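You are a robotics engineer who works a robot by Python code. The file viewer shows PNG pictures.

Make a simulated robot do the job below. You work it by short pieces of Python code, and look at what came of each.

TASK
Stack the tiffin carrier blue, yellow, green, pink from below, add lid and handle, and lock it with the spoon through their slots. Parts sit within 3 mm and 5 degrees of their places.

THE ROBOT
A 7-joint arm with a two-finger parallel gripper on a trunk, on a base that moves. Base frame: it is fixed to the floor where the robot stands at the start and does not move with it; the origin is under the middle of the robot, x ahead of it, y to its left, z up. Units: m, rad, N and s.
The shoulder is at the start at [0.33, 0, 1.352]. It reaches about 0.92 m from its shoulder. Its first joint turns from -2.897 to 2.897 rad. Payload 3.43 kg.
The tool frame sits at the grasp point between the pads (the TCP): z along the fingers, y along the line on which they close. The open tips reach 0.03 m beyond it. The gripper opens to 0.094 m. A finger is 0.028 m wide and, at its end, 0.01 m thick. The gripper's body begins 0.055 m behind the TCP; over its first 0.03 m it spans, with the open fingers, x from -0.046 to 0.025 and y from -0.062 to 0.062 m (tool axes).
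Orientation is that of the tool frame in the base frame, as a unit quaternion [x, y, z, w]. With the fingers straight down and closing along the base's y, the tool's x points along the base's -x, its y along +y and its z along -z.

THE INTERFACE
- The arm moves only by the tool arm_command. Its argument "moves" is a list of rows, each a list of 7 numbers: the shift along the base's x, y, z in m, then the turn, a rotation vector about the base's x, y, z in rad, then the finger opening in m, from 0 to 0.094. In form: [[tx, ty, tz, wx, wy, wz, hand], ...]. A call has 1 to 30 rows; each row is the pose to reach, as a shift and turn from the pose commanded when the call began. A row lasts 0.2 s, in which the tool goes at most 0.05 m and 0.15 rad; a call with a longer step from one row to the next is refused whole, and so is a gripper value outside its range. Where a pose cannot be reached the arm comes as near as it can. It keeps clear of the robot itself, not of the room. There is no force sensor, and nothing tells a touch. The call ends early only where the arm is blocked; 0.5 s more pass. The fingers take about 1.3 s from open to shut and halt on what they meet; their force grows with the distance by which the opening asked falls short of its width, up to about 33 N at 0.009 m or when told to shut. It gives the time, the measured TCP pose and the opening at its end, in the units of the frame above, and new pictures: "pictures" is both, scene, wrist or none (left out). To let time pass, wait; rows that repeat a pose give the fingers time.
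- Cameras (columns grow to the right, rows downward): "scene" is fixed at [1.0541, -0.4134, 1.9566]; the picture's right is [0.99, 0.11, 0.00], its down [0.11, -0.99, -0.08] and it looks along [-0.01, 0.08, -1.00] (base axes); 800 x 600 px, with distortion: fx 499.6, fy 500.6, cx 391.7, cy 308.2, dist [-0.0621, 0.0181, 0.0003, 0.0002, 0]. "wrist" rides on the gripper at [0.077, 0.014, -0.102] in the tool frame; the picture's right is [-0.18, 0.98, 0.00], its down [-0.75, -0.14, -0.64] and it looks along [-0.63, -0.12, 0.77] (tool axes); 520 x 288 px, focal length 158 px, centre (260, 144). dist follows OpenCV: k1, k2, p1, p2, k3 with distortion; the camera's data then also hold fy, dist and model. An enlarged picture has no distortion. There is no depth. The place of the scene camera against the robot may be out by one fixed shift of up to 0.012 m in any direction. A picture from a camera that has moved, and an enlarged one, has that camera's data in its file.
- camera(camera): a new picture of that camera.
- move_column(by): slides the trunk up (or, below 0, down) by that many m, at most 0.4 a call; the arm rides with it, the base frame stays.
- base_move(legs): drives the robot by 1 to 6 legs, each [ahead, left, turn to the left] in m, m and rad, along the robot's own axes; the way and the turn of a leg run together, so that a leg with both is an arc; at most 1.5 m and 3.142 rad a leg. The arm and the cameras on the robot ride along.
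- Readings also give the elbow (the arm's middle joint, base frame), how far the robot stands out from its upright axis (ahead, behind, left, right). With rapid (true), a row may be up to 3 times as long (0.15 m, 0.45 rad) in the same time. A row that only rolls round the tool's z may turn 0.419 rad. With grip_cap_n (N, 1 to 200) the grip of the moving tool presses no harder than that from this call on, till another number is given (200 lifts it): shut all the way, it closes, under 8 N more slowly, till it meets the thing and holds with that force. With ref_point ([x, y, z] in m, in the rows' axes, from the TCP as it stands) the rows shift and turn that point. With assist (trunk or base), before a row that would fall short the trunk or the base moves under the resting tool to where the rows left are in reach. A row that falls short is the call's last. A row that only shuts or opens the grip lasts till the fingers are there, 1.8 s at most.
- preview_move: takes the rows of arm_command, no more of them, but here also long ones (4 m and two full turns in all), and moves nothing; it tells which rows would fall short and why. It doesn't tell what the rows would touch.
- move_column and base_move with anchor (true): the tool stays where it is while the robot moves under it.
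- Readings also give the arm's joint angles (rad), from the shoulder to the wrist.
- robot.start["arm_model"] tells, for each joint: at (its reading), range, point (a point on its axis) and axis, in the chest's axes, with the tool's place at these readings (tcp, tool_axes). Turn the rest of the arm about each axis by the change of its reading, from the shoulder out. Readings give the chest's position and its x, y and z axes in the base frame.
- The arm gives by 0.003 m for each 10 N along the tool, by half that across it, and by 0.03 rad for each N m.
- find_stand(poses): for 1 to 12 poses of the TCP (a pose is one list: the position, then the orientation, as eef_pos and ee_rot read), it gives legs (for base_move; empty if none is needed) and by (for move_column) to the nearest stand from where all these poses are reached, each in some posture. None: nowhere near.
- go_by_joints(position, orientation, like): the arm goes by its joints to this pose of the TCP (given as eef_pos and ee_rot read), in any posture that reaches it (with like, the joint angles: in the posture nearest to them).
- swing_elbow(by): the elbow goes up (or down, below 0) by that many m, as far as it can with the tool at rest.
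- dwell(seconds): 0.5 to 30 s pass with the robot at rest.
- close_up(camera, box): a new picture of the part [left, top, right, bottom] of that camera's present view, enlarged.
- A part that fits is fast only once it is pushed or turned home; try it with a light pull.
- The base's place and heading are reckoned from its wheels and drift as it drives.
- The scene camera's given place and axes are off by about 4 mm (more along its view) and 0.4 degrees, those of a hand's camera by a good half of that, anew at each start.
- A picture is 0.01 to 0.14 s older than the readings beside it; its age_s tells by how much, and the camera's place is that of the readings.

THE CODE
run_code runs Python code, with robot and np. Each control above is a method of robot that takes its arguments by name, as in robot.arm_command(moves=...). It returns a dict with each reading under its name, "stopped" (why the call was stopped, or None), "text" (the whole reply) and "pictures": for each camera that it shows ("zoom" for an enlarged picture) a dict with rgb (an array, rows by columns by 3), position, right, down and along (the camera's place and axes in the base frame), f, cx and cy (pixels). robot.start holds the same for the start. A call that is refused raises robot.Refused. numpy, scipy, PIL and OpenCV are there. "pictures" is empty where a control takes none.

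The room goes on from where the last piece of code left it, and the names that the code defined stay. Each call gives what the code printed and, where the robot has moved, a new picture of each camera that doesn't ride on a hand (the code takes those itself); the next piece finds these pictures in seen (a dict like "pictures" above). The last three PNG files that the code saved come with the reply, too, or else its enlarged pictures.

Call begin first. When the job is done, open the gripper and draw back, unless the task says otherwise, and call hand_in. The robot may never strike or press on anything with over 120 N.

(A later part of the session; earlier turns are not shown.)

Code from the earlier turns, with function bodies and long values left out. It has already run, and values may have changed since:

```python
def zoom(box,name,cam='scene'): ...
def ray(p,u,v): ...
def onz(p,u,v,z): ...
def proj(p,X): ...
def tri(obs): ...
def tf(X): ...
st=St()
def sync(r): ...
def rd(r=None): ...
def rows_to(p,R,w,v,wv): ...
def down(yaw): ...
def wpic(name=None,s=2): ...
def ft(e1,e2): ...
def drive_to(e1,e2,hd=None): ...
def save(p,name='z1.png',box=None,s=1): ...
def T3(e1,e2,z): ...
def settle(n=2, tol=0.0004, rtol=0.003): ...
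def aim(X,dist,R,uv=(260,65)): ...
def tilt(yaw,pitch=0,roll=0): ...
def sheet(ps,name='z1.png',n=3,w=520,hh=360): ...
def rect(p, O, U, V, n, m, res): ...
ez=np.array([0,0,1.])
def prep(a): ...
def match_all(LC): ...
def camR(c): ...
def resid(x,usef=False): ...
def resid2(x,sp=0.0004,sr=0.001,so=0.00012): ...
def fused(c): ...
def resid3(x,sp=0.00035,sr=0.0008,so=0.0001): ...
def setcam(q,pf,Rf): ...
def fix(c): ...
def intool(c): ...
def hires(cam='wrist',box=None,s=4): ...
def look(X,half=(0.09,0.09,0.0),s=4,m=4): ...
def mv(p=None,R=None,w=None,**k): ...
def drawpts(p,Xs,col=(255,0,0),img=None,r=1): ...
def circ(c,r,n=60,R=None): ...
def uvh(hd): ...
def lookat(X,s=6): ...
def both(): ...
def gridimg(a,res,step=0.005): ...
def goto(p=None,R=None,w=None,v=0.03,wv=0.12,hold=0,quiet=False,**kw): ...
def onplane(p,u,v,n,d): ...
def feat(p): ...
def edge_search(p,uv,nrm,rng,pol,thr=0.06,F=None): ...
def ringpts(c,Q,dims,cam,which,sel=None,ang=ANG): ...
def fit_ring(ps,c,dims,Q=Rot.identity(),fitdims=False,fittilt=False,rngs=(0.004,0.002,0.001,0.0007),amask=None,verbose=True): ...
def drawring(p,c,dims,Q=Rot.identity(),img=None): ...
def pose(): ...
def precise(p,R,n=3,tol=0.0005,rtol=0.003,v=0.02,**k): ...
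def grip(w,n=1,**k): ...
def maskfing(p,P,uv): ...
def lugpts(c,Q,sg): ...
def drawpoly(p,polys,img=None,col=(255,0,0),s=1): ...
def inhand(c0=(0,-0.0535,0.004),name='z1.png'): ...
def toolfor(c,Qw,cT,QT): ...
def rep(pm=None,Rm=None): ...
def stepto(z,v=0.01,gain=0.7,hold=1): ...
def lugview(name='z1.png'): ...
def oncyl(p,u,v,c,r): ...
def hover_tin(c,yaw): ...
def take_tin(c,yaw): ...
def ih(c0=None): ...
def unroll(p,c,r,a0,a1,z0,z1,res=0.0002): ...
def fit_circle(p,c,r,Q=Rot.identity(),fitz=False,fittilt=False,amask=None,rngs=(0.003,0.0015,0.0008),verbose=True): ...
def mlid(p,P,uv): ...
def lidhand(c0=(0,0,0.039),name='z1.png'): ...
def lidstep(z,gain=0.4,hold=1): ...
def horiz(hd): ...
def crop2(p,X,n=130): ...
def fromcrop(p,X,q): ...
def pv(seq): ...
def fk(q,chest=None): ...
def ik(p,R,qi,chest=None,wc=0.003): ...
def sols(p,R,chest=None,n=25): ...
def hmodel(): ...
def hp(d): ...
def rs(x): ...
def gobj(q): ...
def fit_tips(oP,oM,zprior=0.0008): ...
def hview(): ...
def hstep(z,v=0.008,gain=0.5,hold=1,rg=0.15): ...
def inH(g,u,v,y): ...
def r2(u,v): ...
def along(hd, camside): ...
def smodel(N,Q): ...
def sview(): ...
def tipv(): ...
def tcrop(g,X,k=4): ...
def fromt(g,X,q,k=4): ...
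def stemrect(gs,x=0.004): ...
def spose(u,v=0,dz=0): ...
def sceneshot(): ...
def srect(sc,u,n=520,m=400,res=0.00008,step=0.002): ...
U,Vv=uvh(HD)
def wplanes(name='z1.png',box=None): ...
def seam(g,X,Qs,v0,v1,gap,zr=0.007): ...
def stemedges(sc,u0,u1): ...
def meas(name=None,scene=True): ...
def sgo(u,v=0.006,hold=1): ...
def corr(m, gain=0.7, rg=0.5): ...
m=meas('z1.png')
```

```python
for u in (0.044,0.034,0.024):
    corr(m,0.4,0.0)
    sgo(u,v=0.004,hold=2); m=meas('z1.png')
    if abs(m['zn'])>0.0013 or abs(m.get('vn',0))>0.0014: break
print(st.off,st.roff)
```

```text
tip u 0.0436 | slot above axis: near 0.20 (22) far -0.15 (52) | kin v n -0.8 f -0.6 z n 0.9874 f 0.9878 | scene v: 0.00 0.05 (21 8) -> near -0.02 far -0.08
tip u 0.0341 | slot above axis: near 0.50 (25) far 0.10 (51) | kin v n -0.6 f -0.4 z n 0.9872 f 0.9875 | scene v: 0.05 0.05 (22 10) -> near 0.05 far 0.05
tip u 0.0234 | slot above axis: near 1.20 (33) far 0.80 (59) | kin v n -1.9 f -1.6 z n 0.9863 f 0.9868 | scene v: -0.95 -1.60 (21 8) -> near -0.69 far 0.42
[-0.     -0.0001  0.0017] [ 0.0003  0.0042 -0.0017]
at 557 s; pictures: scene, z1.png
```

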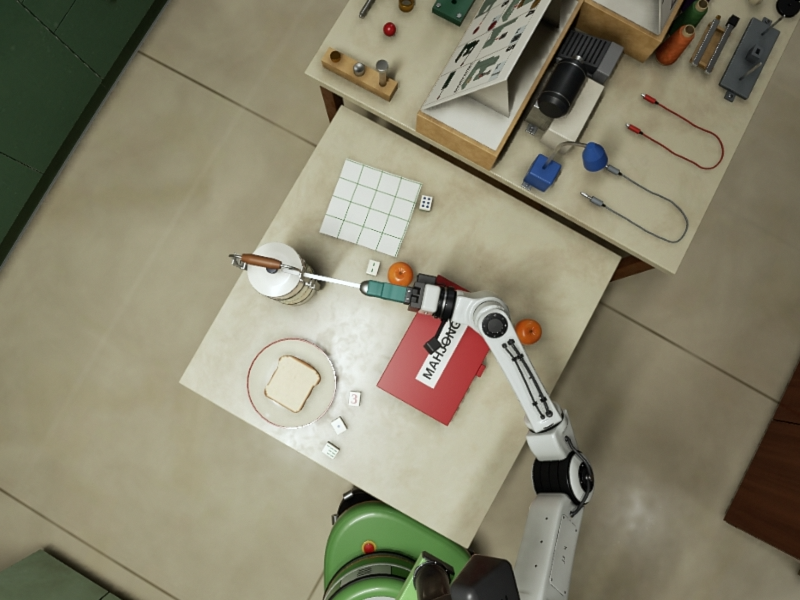

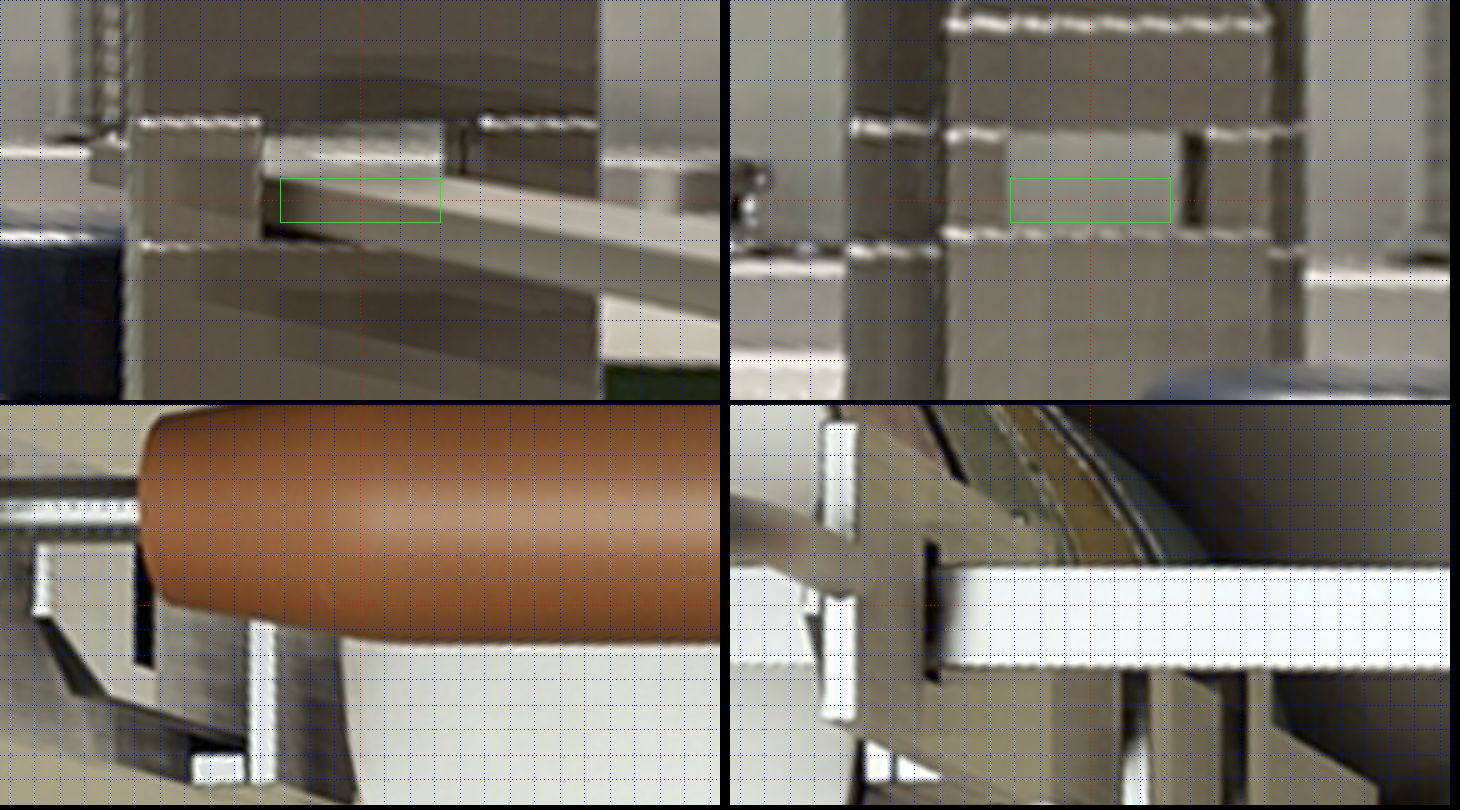

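```python
def corr2(m,gain=0.5):
    st.off=st.off+gain*0.5*(m['zn']+m['zf'])*ez
    if 'va' in m: st.off=st.off-gain*0.5*(m['va']+m['vn'])*Vv
corr2(m,0.6)
sgo(0.016,v=0.004,hold=2); m=meas('z1.png')
print(st.off,st.roff)
```

```text
tip u 0.0152 | slot above axis: near 0.50 (23) far 0.10 (61) | kin v n -2.1 f -2.0 z n 0.9868 f 0.9871 | scene v: -0.85 -1.40 (20 10) -> near -0.60 far 0.45
[0.     0.0004 0.0023] [ 0.0003  0.0042 -0.0017]
at 558 s; pictures: scene, z1.png
```

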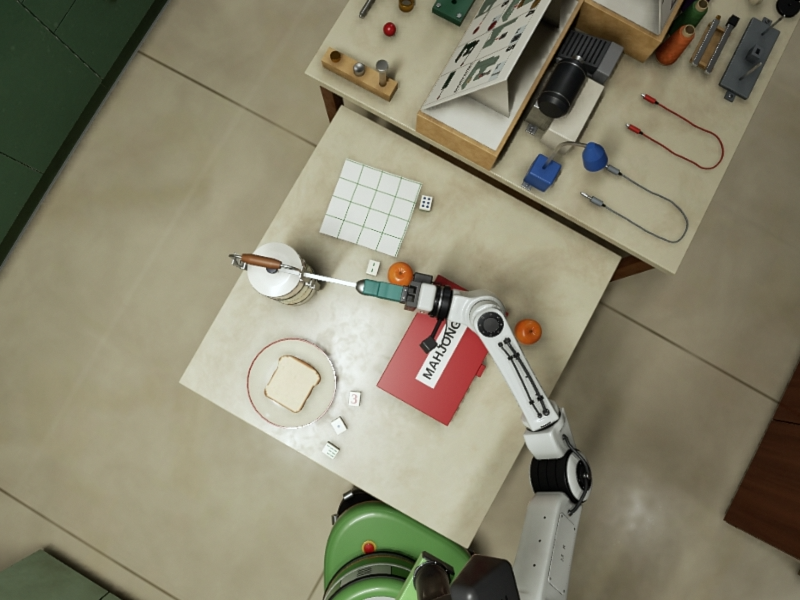

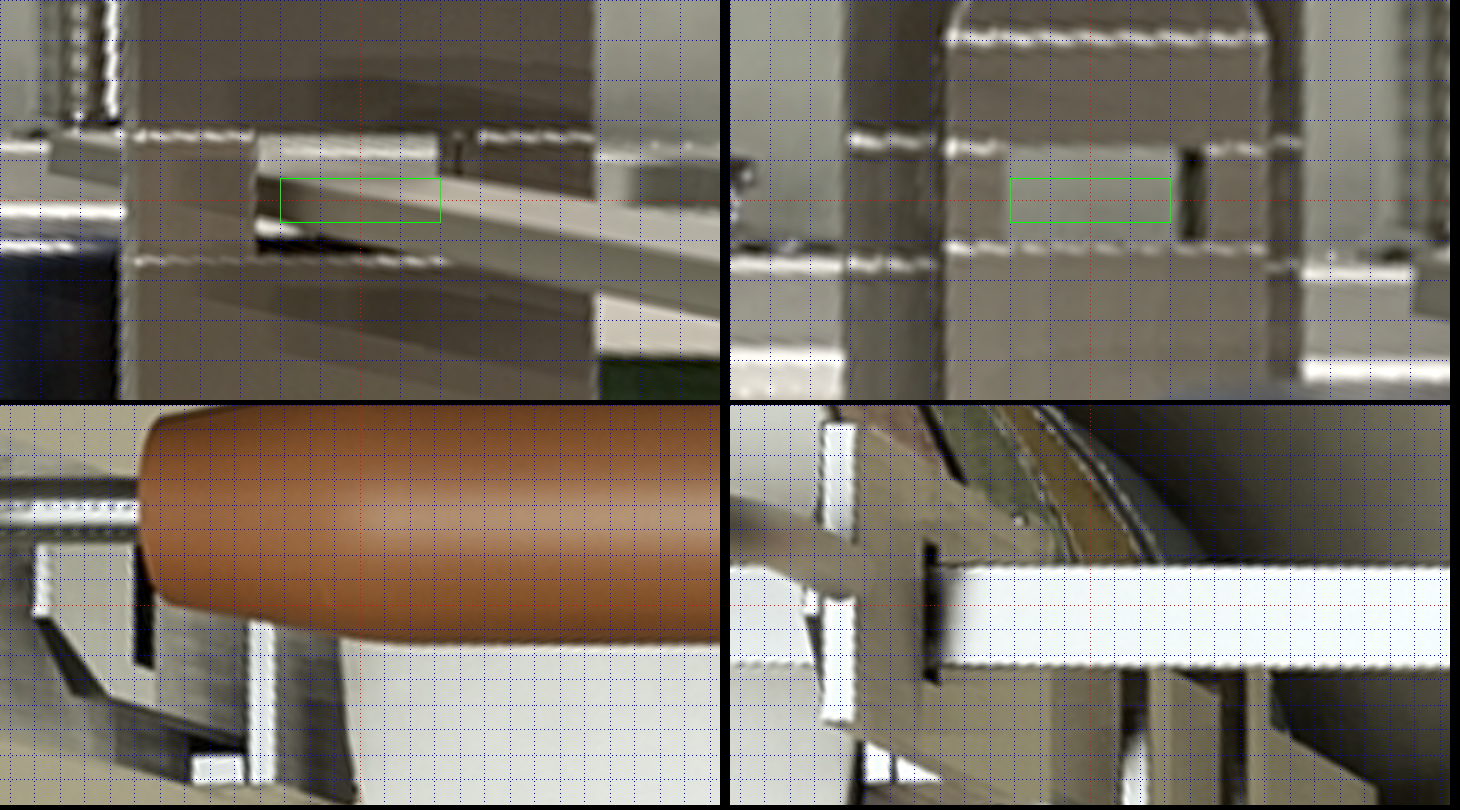

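```python
for u in (0.008,-0.002,-0.012):
    corr2(m,0.55)
    sgo(u,v=0.004,hold=2); m=meas('z1.png')
    if abs(m['zn'])>0.0013 or abs(m.get('va',0))>0.0012: break
print(st.off,st.roff)
```

```text
tip u 0.0083 | slot above axis: near -0.60 (16) far -0.95 (36) | kin v n 0.7 f 0.9 z n 0.9886 f 0.9890 | scene v: 1.05 0.50 (23 11) -> near 1.33 far 2.51
tip u -0.0027 | slot above axis: near 0.70 (22) far 0.25 (53) | kin v n 0.1 f 0.4 z n 0.9864 f 0.9868 | scene v: -0.20 -0.20 (21 10) -> near -0.20 far -0.20
tip u -0.0130 | slot above axis: near 0.45 (17) far 0.10 (43) | kin v n -0.9 f -0.7 z n 0.9866 f 0.9869 | scene v: -0.05 -0.50 (22 9) -> near 0.31 far 1.83
[0.     0.0003 0.0023] [ 0.0003  0.0042 -0.0017]
at 561 s; pictures: scene, z1.png
```

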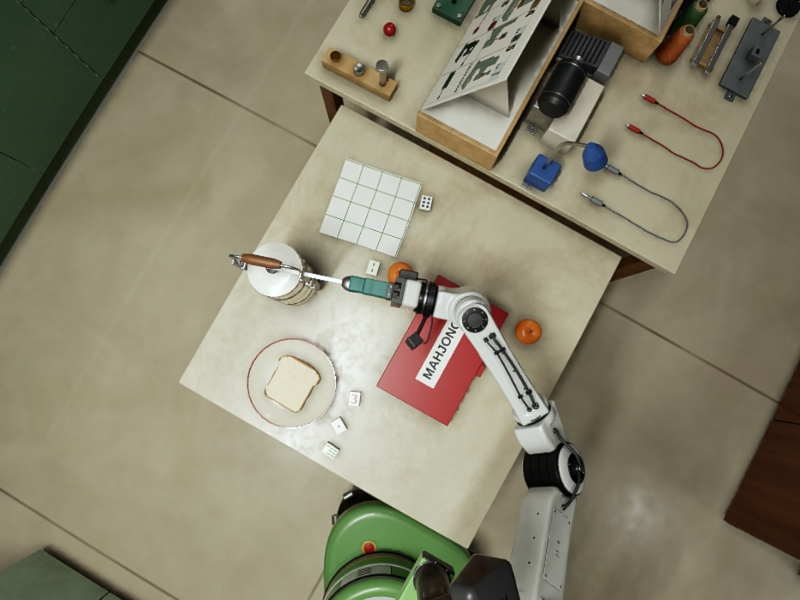

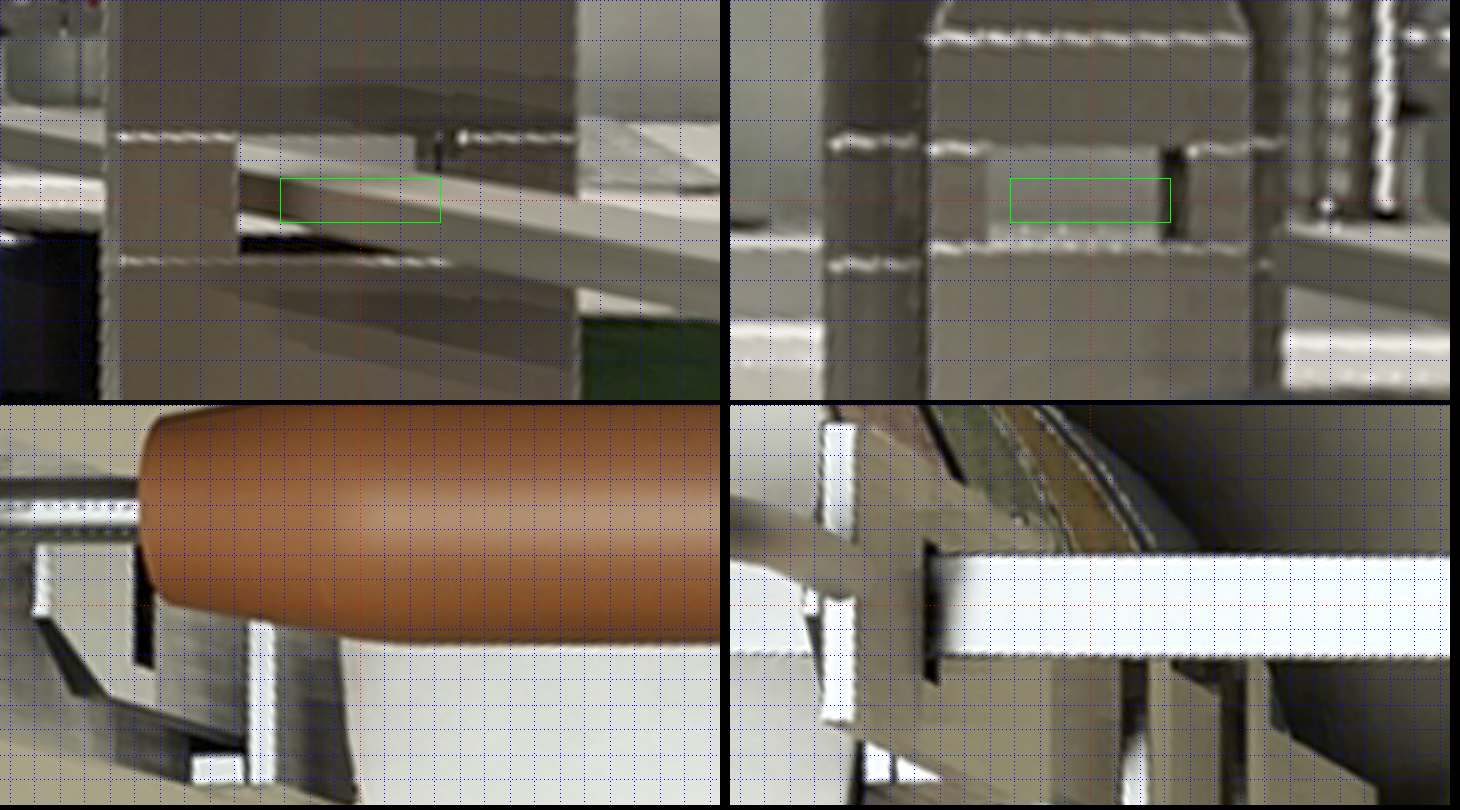

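```python
def corr2(m,gain=0.3):
    st.off=st.off+gain*0.5*(m['zn']+m['zf'])*ez
    if 'va' in m: st.off=st.off-gain*m['va']*Vv
def meas2(name='z1.png'):
    m=meas(name)
    if 'va' not in m:
        va,s=stemedges(m['sc'],0.072,0.080); m['va']=va; print('  va %.2f (%d)'%(va*1000,s))
    return m
for u in (-0.022,-0.033,-0.044):
    corr2(m,0.3)
    sgo(u,v=0.004,hold=2); m=meas2('z1.png')
    if abs(m['zn'])>0.0013 or abs(m.get('va',0))>0.0012: break
print(st.off,st.roff)
save(m['g']['rgb'],'z2.png')
```

```text
tip u -0.0227 | slot above axis: near 0.15 (17) far -0.20 (51) | kin v n -0.7 f -0.5 z n 0.9867 f 0.9871 | scene v: -0.15 -0.55 (22 9) -> near 0.29 far 2.13
tip u -0.0332 | slot above axis: near 0.95 (20) far 0.60 (38) | kin v n 0.1 f 0.4 z n 0.9868 f 0.9872 | scene v: 0.35 0.20 (22 19) -> near 0.62 far 1.75
tip u -0.0449 | slot above axis: near -0.70 (14) far -1.05 (40) | kin v n -0.1 f 0.1 z n 0.9874 f 0.9878
  va 0.35 (13)
[0.     0.0002 0.0026] [ 0.0003  0.0042 -0.0017]
at 565 s; pictures: scene, z1.png, z2.png
```

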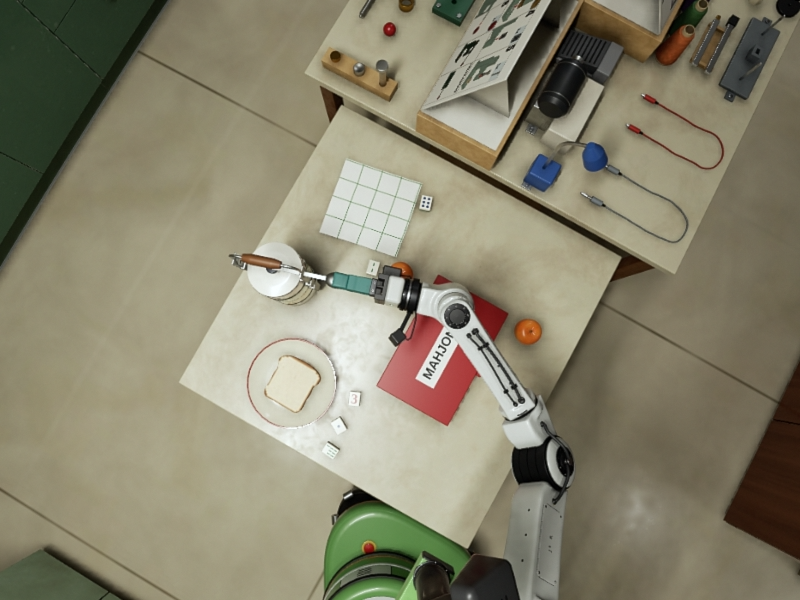

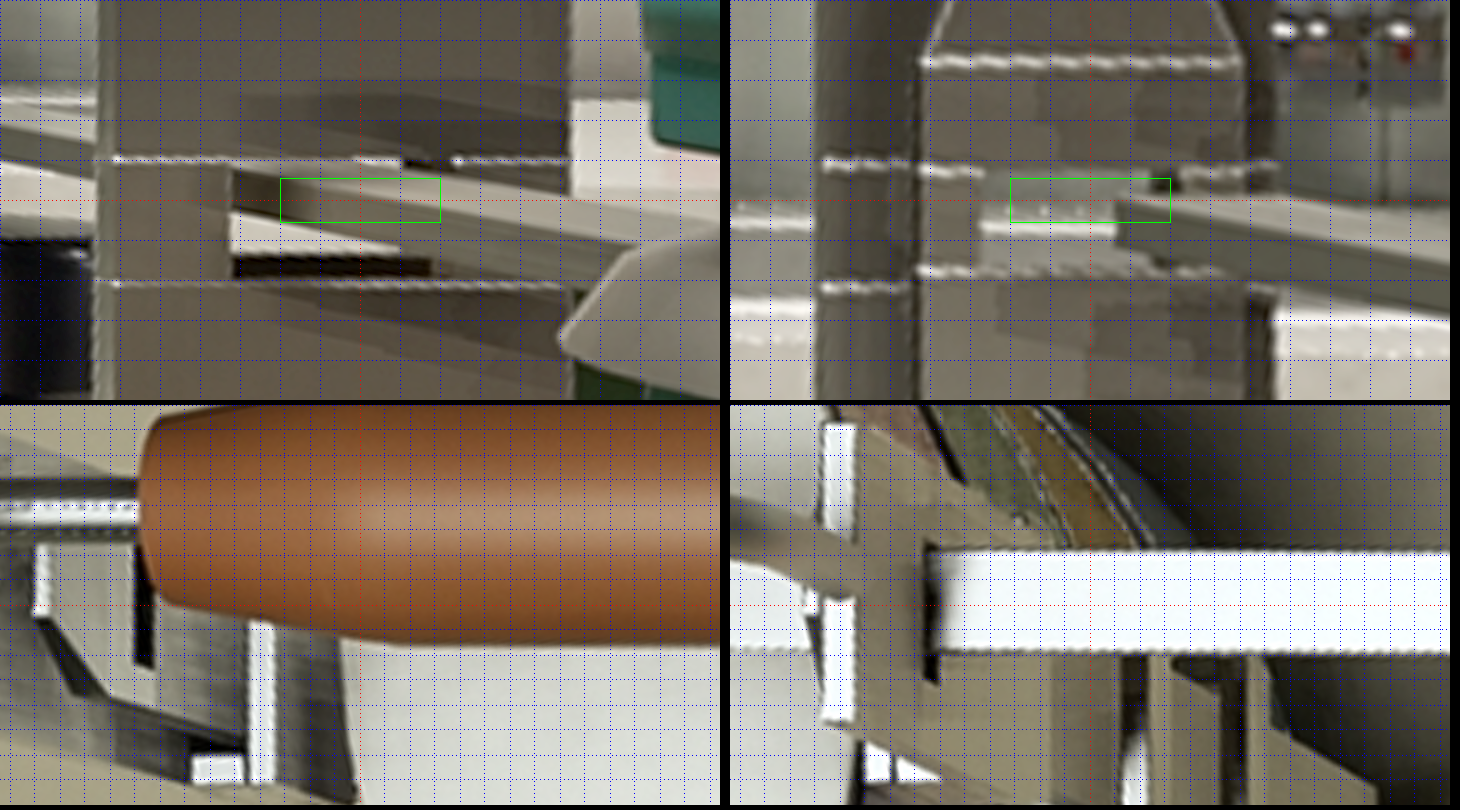

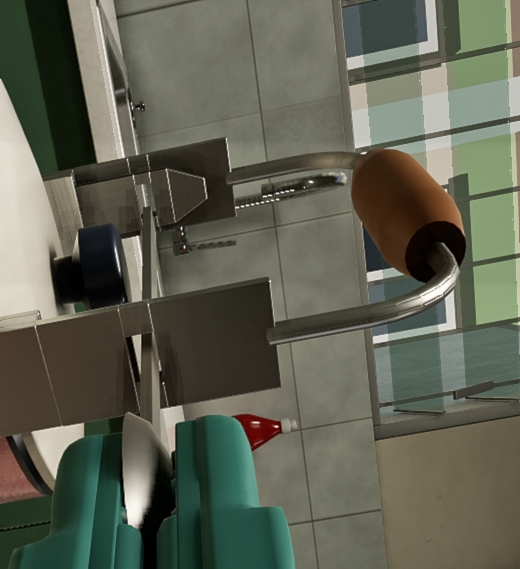

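```python
corr2(m,0.55)
sgo(-0.053,v=0.003,hold=2); m=meas2('z1.png')
print(st.off,st.roff)
```

```text
tip u -0.0537 | slot above axis: near 0.00 (14) far -0.35 (53) | kin v n 0.2 f 0.3 z n 0.9879 f 0.9883
  va -0.05 (12)
[0.     0.     0.0021] [ 0.0003  0.0042 -0.0017]
at 566 s; pictures: scene, z1.png
```

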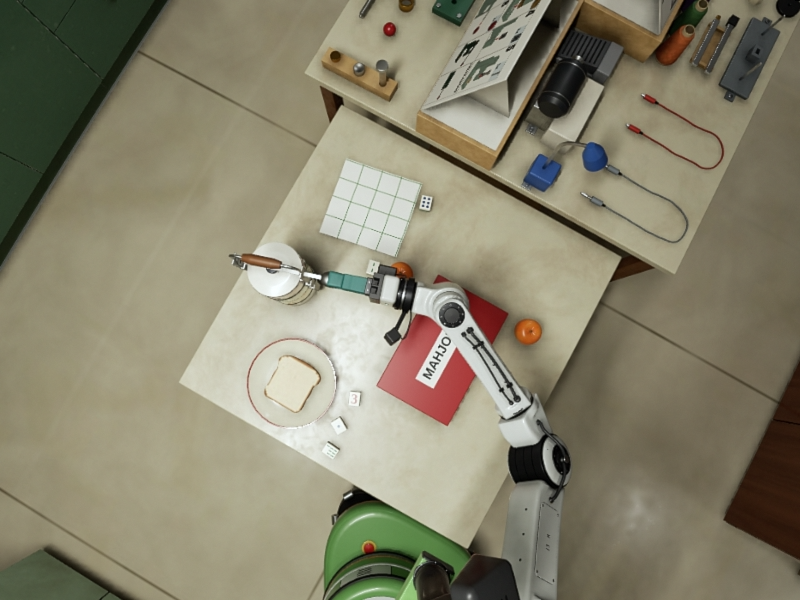

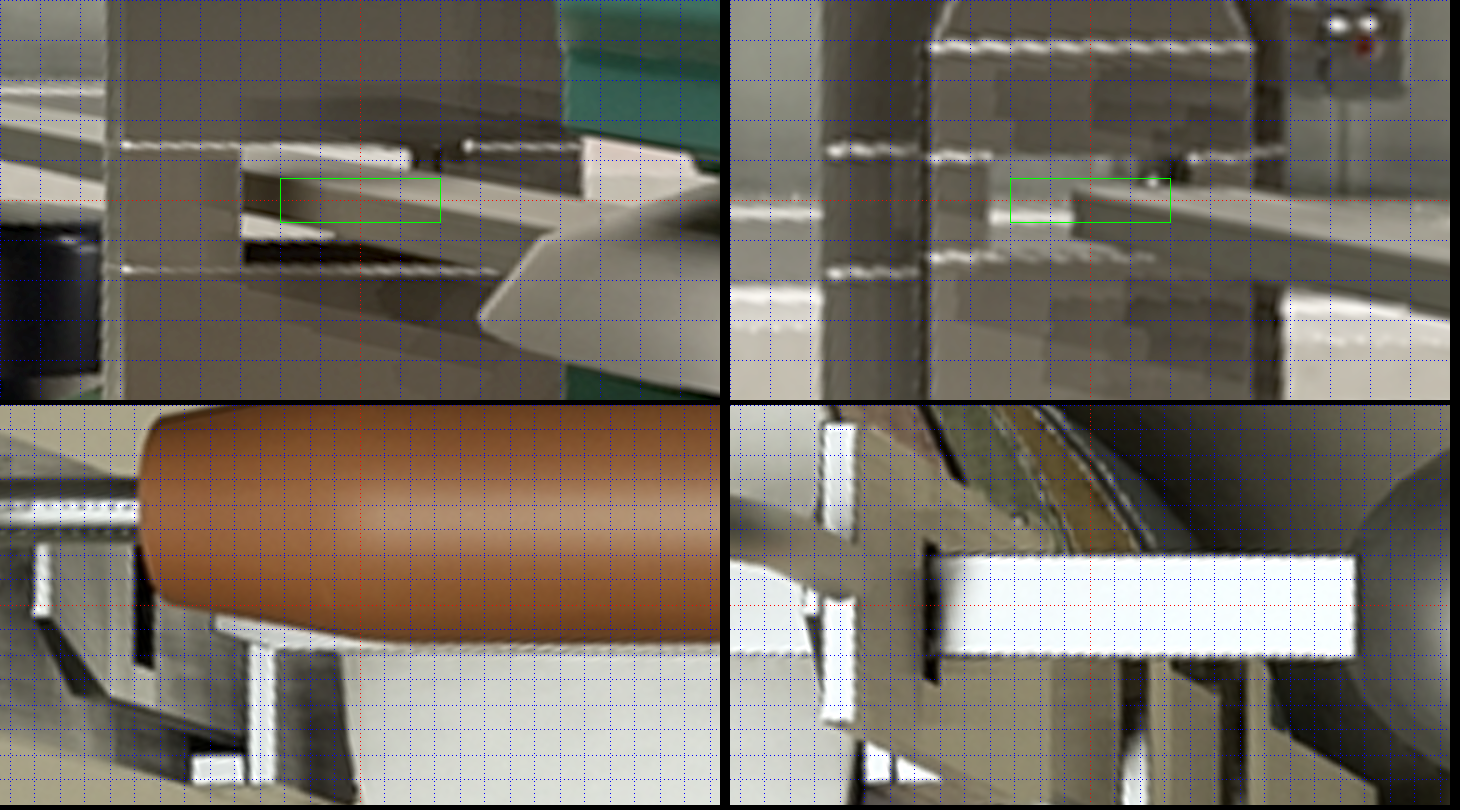

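```python
corr2(m,0.4)
sgo(-0.0575,v=0.003,hold=2); m=meas2('z1.png')
print(st.off,st.roff)
```

```text
tip u -0.0570 | slot above axis: near 0.50 (18) far 0.15 (51) | kin v n -0.4 f -0.3 z n 0.9868 f 0.9872
  va -0.25 (13)
[0.     0.0001 0.0021] [ 0.0003  0.0042 -0.0017]
at 567 s; pictures: scene, z1.png
```

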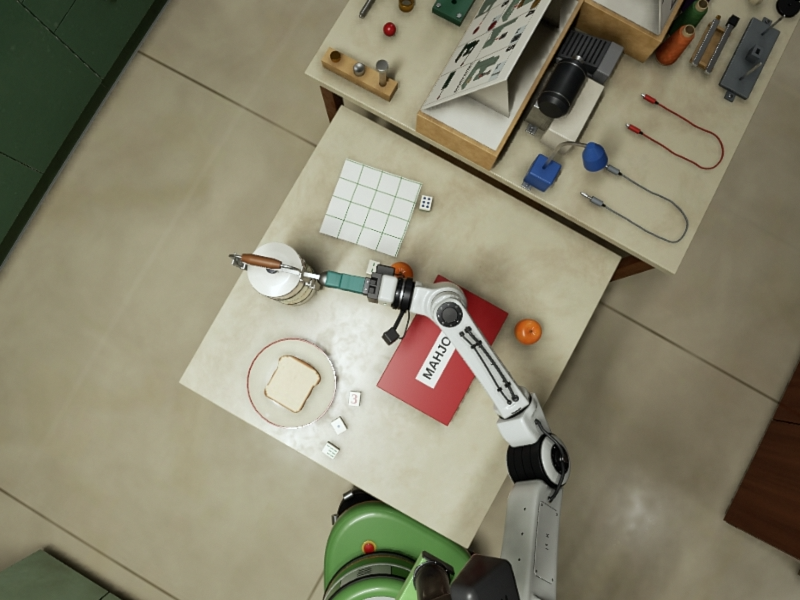

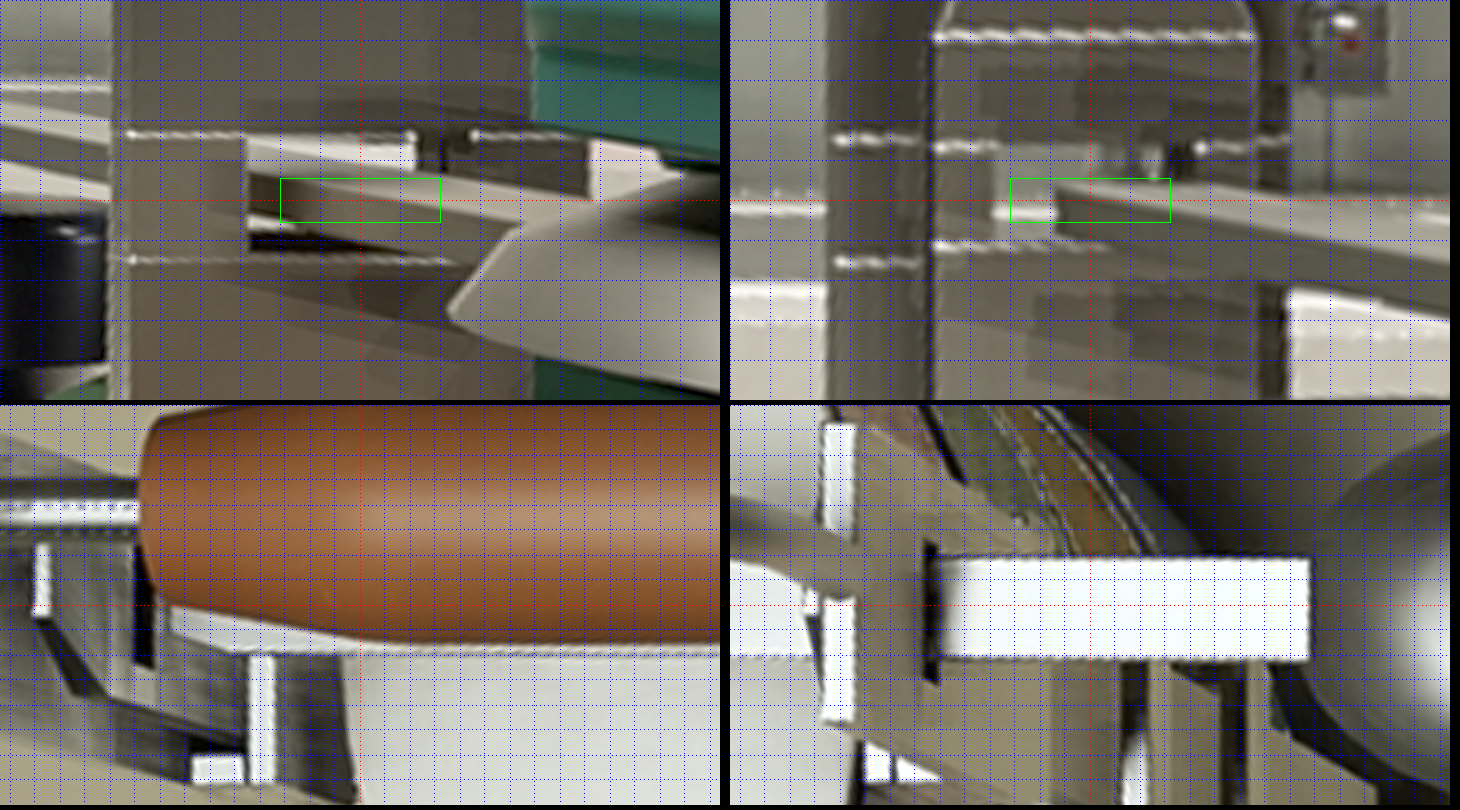

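```python
corr2(m,0.15)
sgo(-0.0625,v=0.003,hold=2); m=meas2('z1.png')
print(st.off,st.roff)
```

```text
tip u -0.0629 | slot above axis: near 0.95 (18) far 0.60 (52) | kin v n -1.2 f -1.1 z n 0.9856 f 0.9861
  va -0.60 (12)
[0.     0.0001 0.0021] [ 0.0003  0.0042 -0.0017]
at 568 s; pictures: scene, z1.png
```

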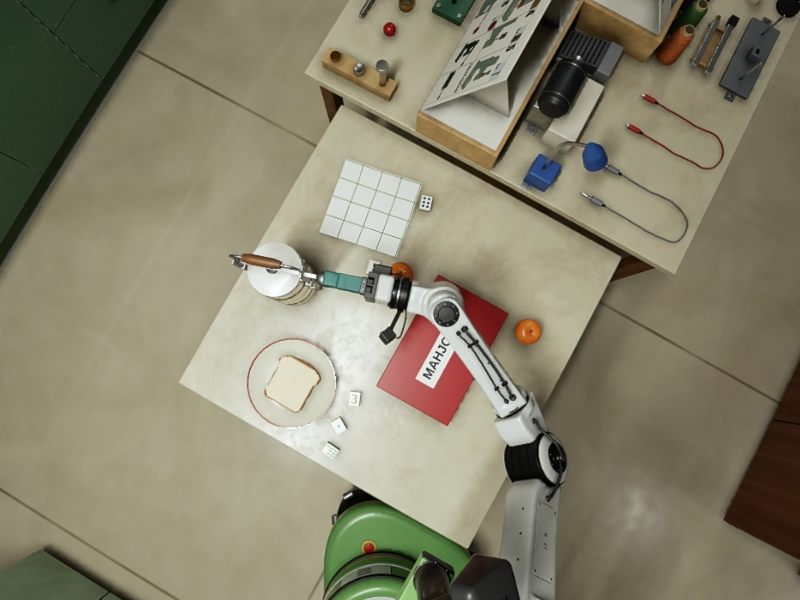

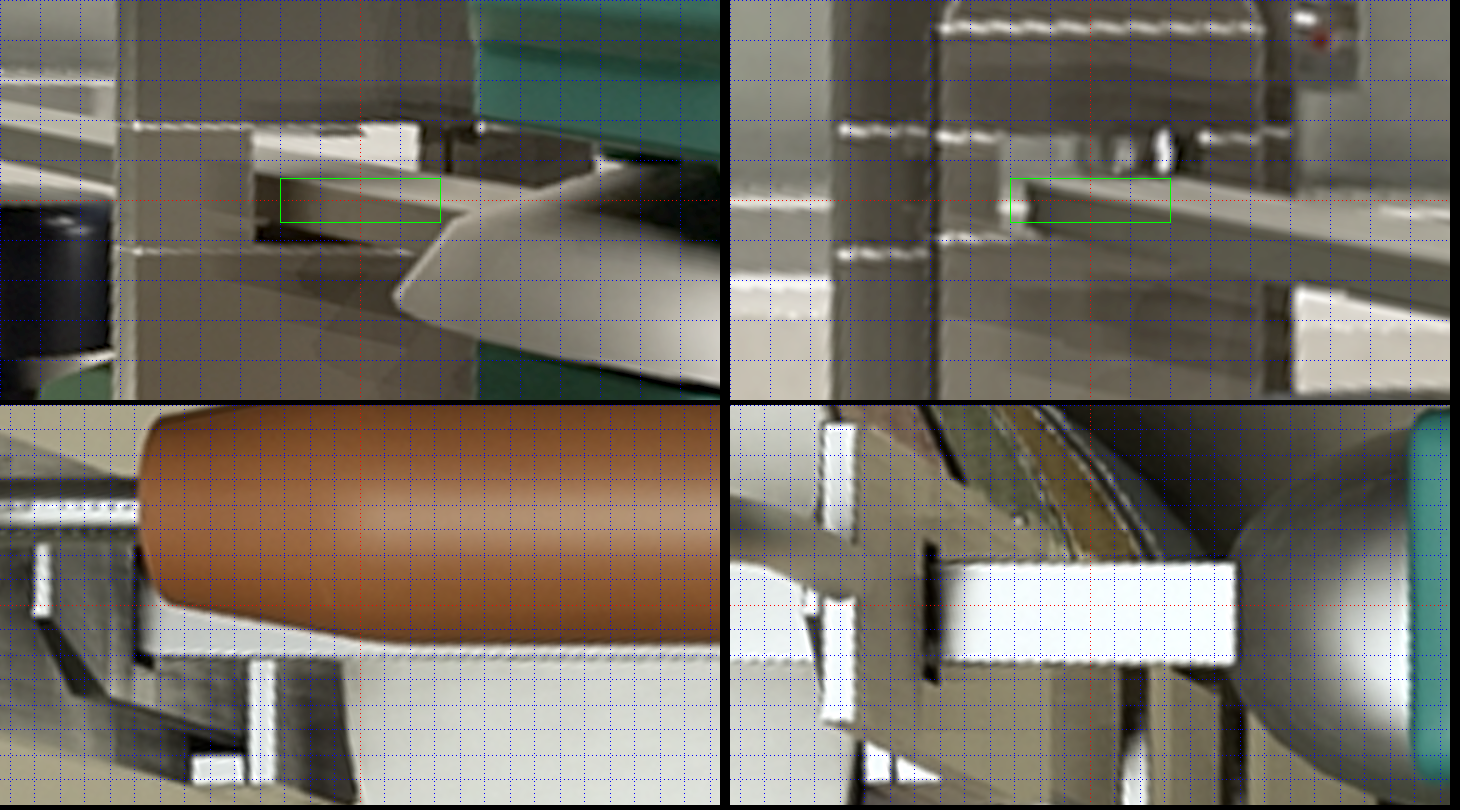

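```python
corr2(m,0.4)
sgo(-0.069,v=0.003,hold=2); m=meas2('z1.png')
print(st.off,st.roff)
```

```text
tip u -0.0702 | slot above axis: near 0.60 (15) far 0.20 (46) | kin v n -1.0 f -0.7 z n 0.9865 f 0.9869
  va -0.50 (12)
[0.     0.0003 0.0024] [ 0.0003  0.0042 -0.0017]
at 569 s; pictures: scene, z1.png
```

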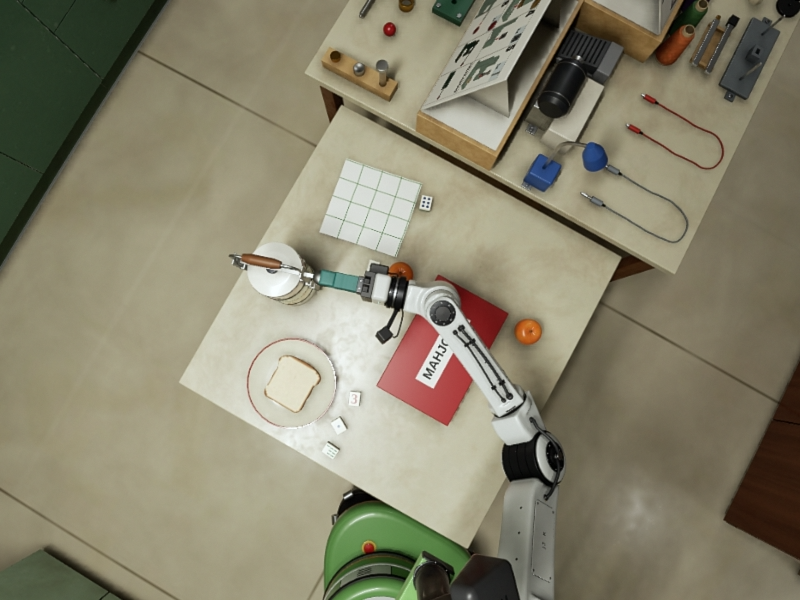

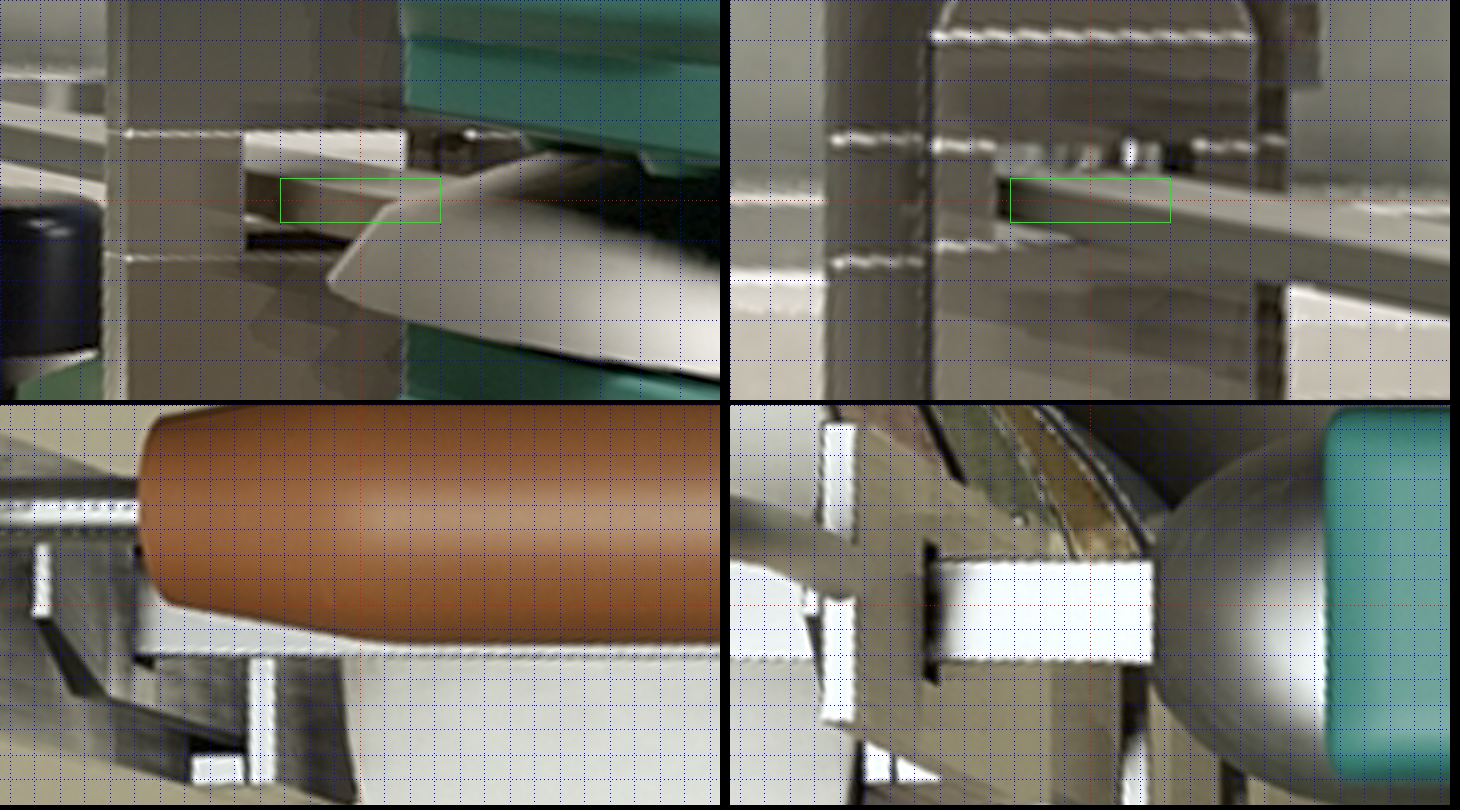

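```python
corr2(m,0.3)
sgo(-0.080,v=0.004,hold=2); m=meas2('z1.png')
print(st.off,st.roff)
save(m['g']['rgb'],'z2.png')
```

```text
tip u -0.0813 | slot above axis: near -0.45 (15) far -0.80 (62) | kin v n -1.0 f -0.9 z n 0.9872 f 0.9875
  va -2.30 (0)
[0.     0.0005 0.0025] [ 0.0003  0.0042 -0.0017]
at 570 s; pictures: scene, z1.png, z2.png
```

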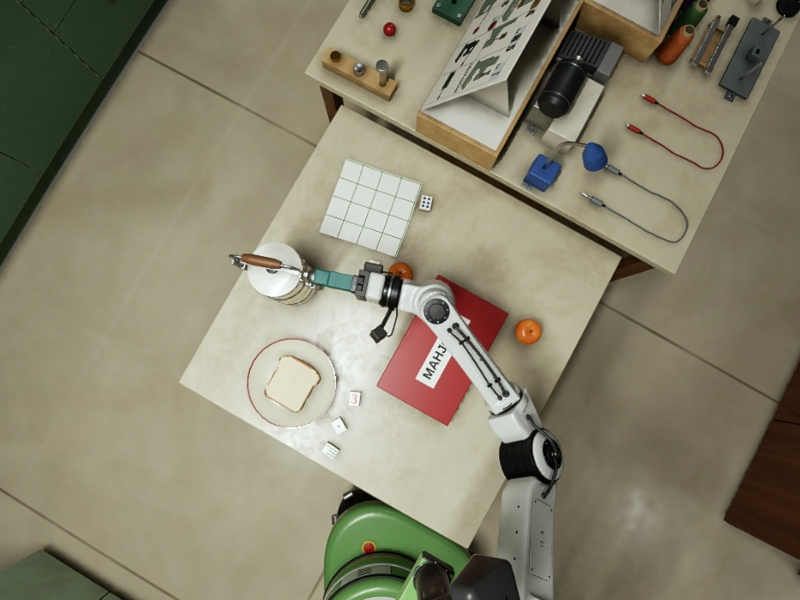

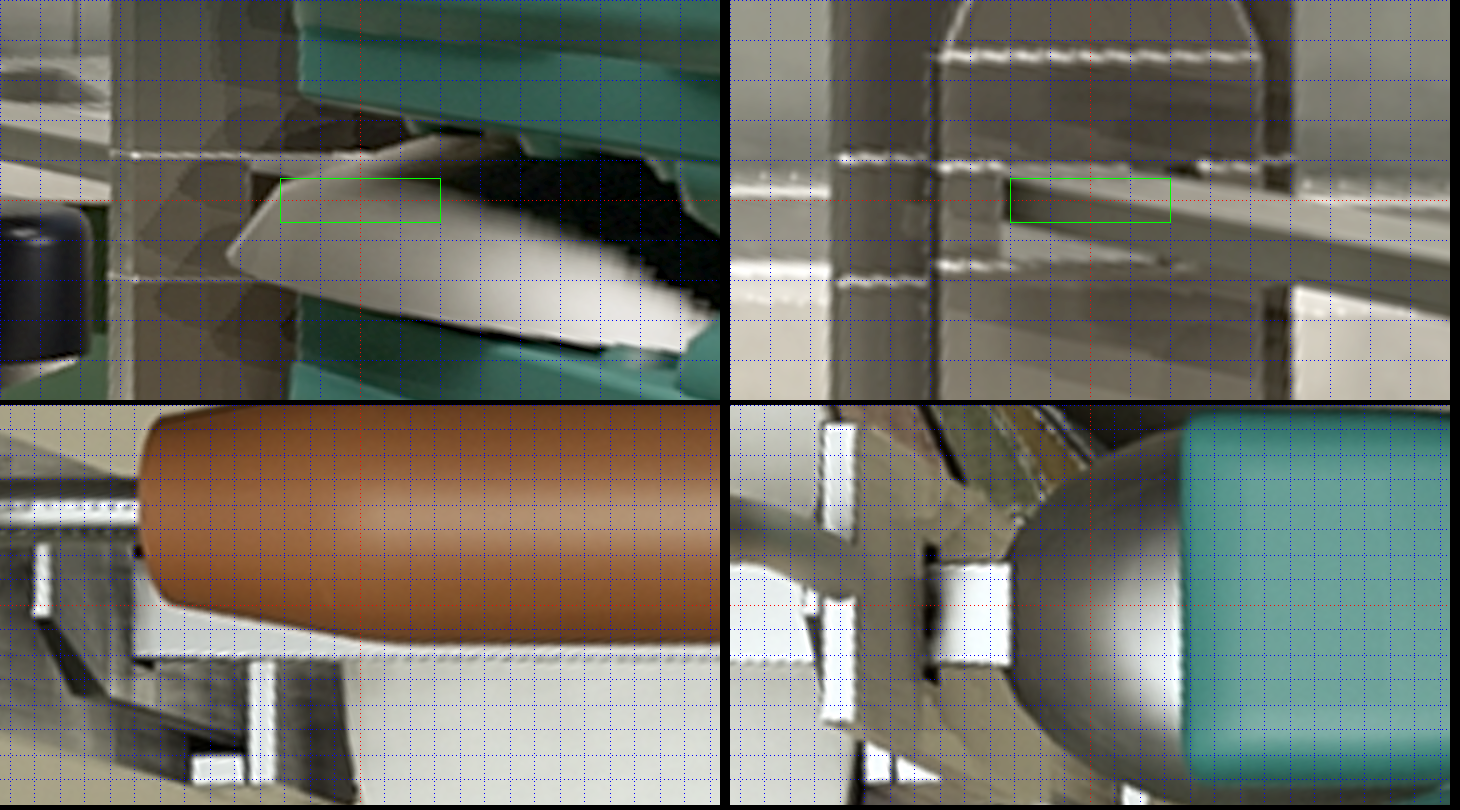

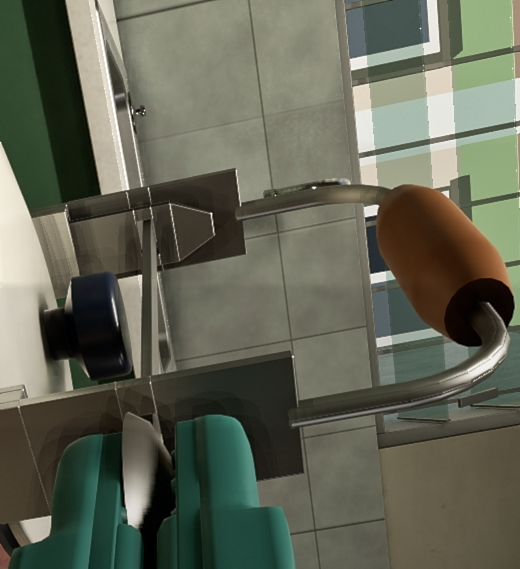

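```python
st.off=st.off+np.array([0,0,-0.0005])+0.0002*Vv
sgo(-0.0838,v=0.002,hold=2); m=meas('z1.png')
print(st.off,st.roff)
zoom([215,225,375,345],'z2.png')
```

```text
tip u -0.0849 | slot above axis: near 0.85 (10) far 0.50 (33) | kin v n -0.4 f -0.2 z n 0.9862 f 0.9865
[0.0001 0.0007 0.002 ] [ 0.0003  0.0042 -0.0017]
at 571 s; pictures: scene, z1.png, z2.png
```

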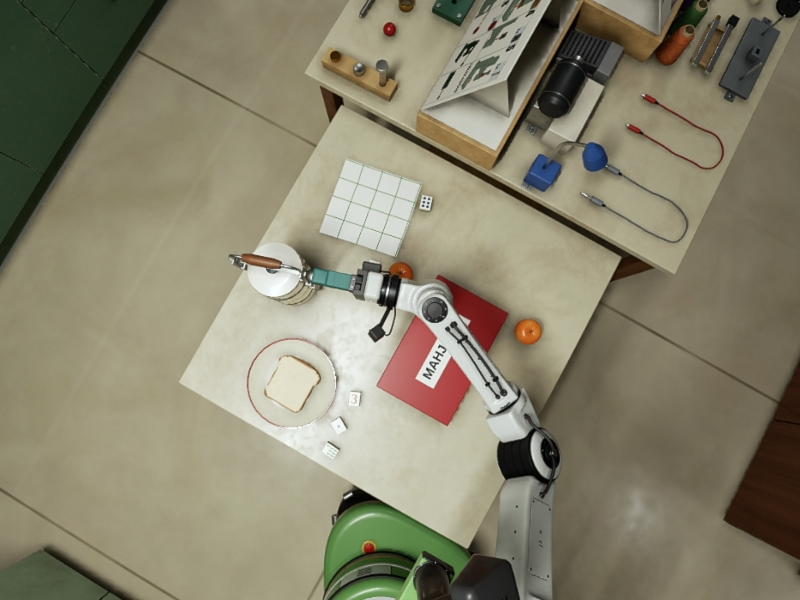

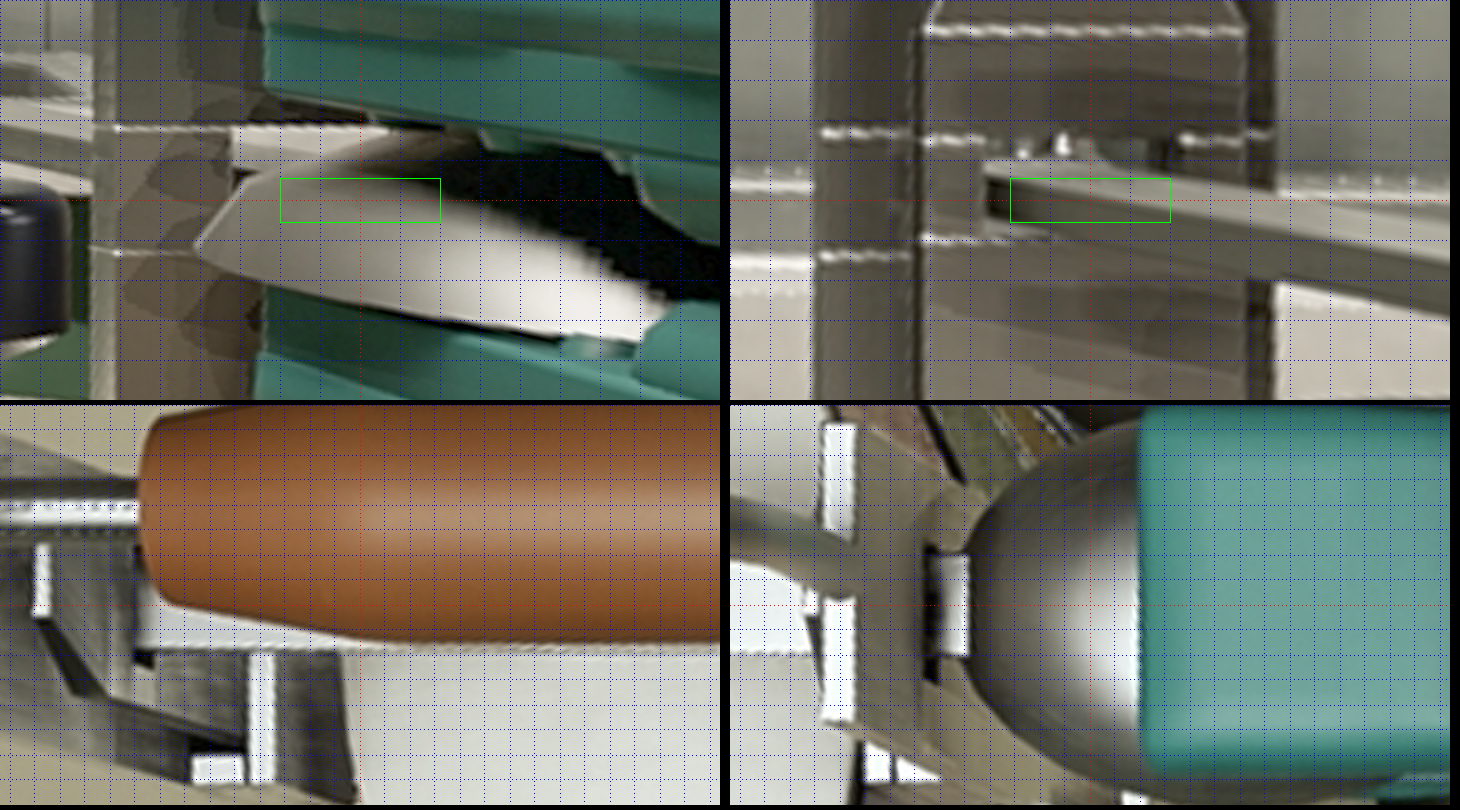

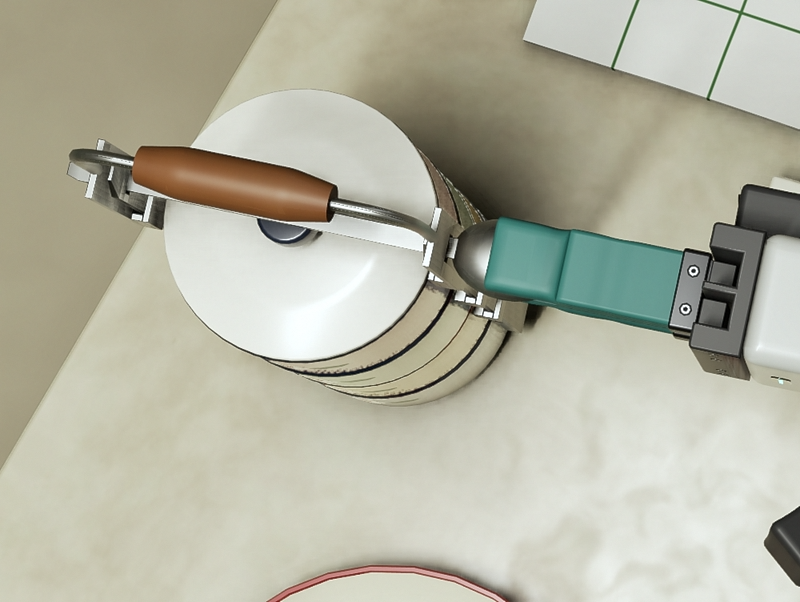

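```python
sgo(-0.0865,v=0.002,hold=2); m=meas('z1.png')
print(st.off,st.roff,st.last['gripper_width'] if 'gripper_width' in st.last else list(st.last.keys()))
```

```text
tip u -0.0866 | slot above axis: near 1.30 (7) far 0.90 (41) | kin v n 0.2 f 0.3 z n 0.9861 f 0.9864
[0.0001 0.0007 0.002 ] [ 0.0003  0.0042 -0.0017] ['stopped', 'text', 'clock', 'eef_pos', 'ee_rot', 'width', 'joint angles', 'elbow', "joints allow a turn about the tool's z of", 'trunk travel left (down, up)', 'robot x, y, heading', 'stands out', 'chest position', 'chest axes', 'pictures']
at 572 s; pictures: scene, z1.png
```

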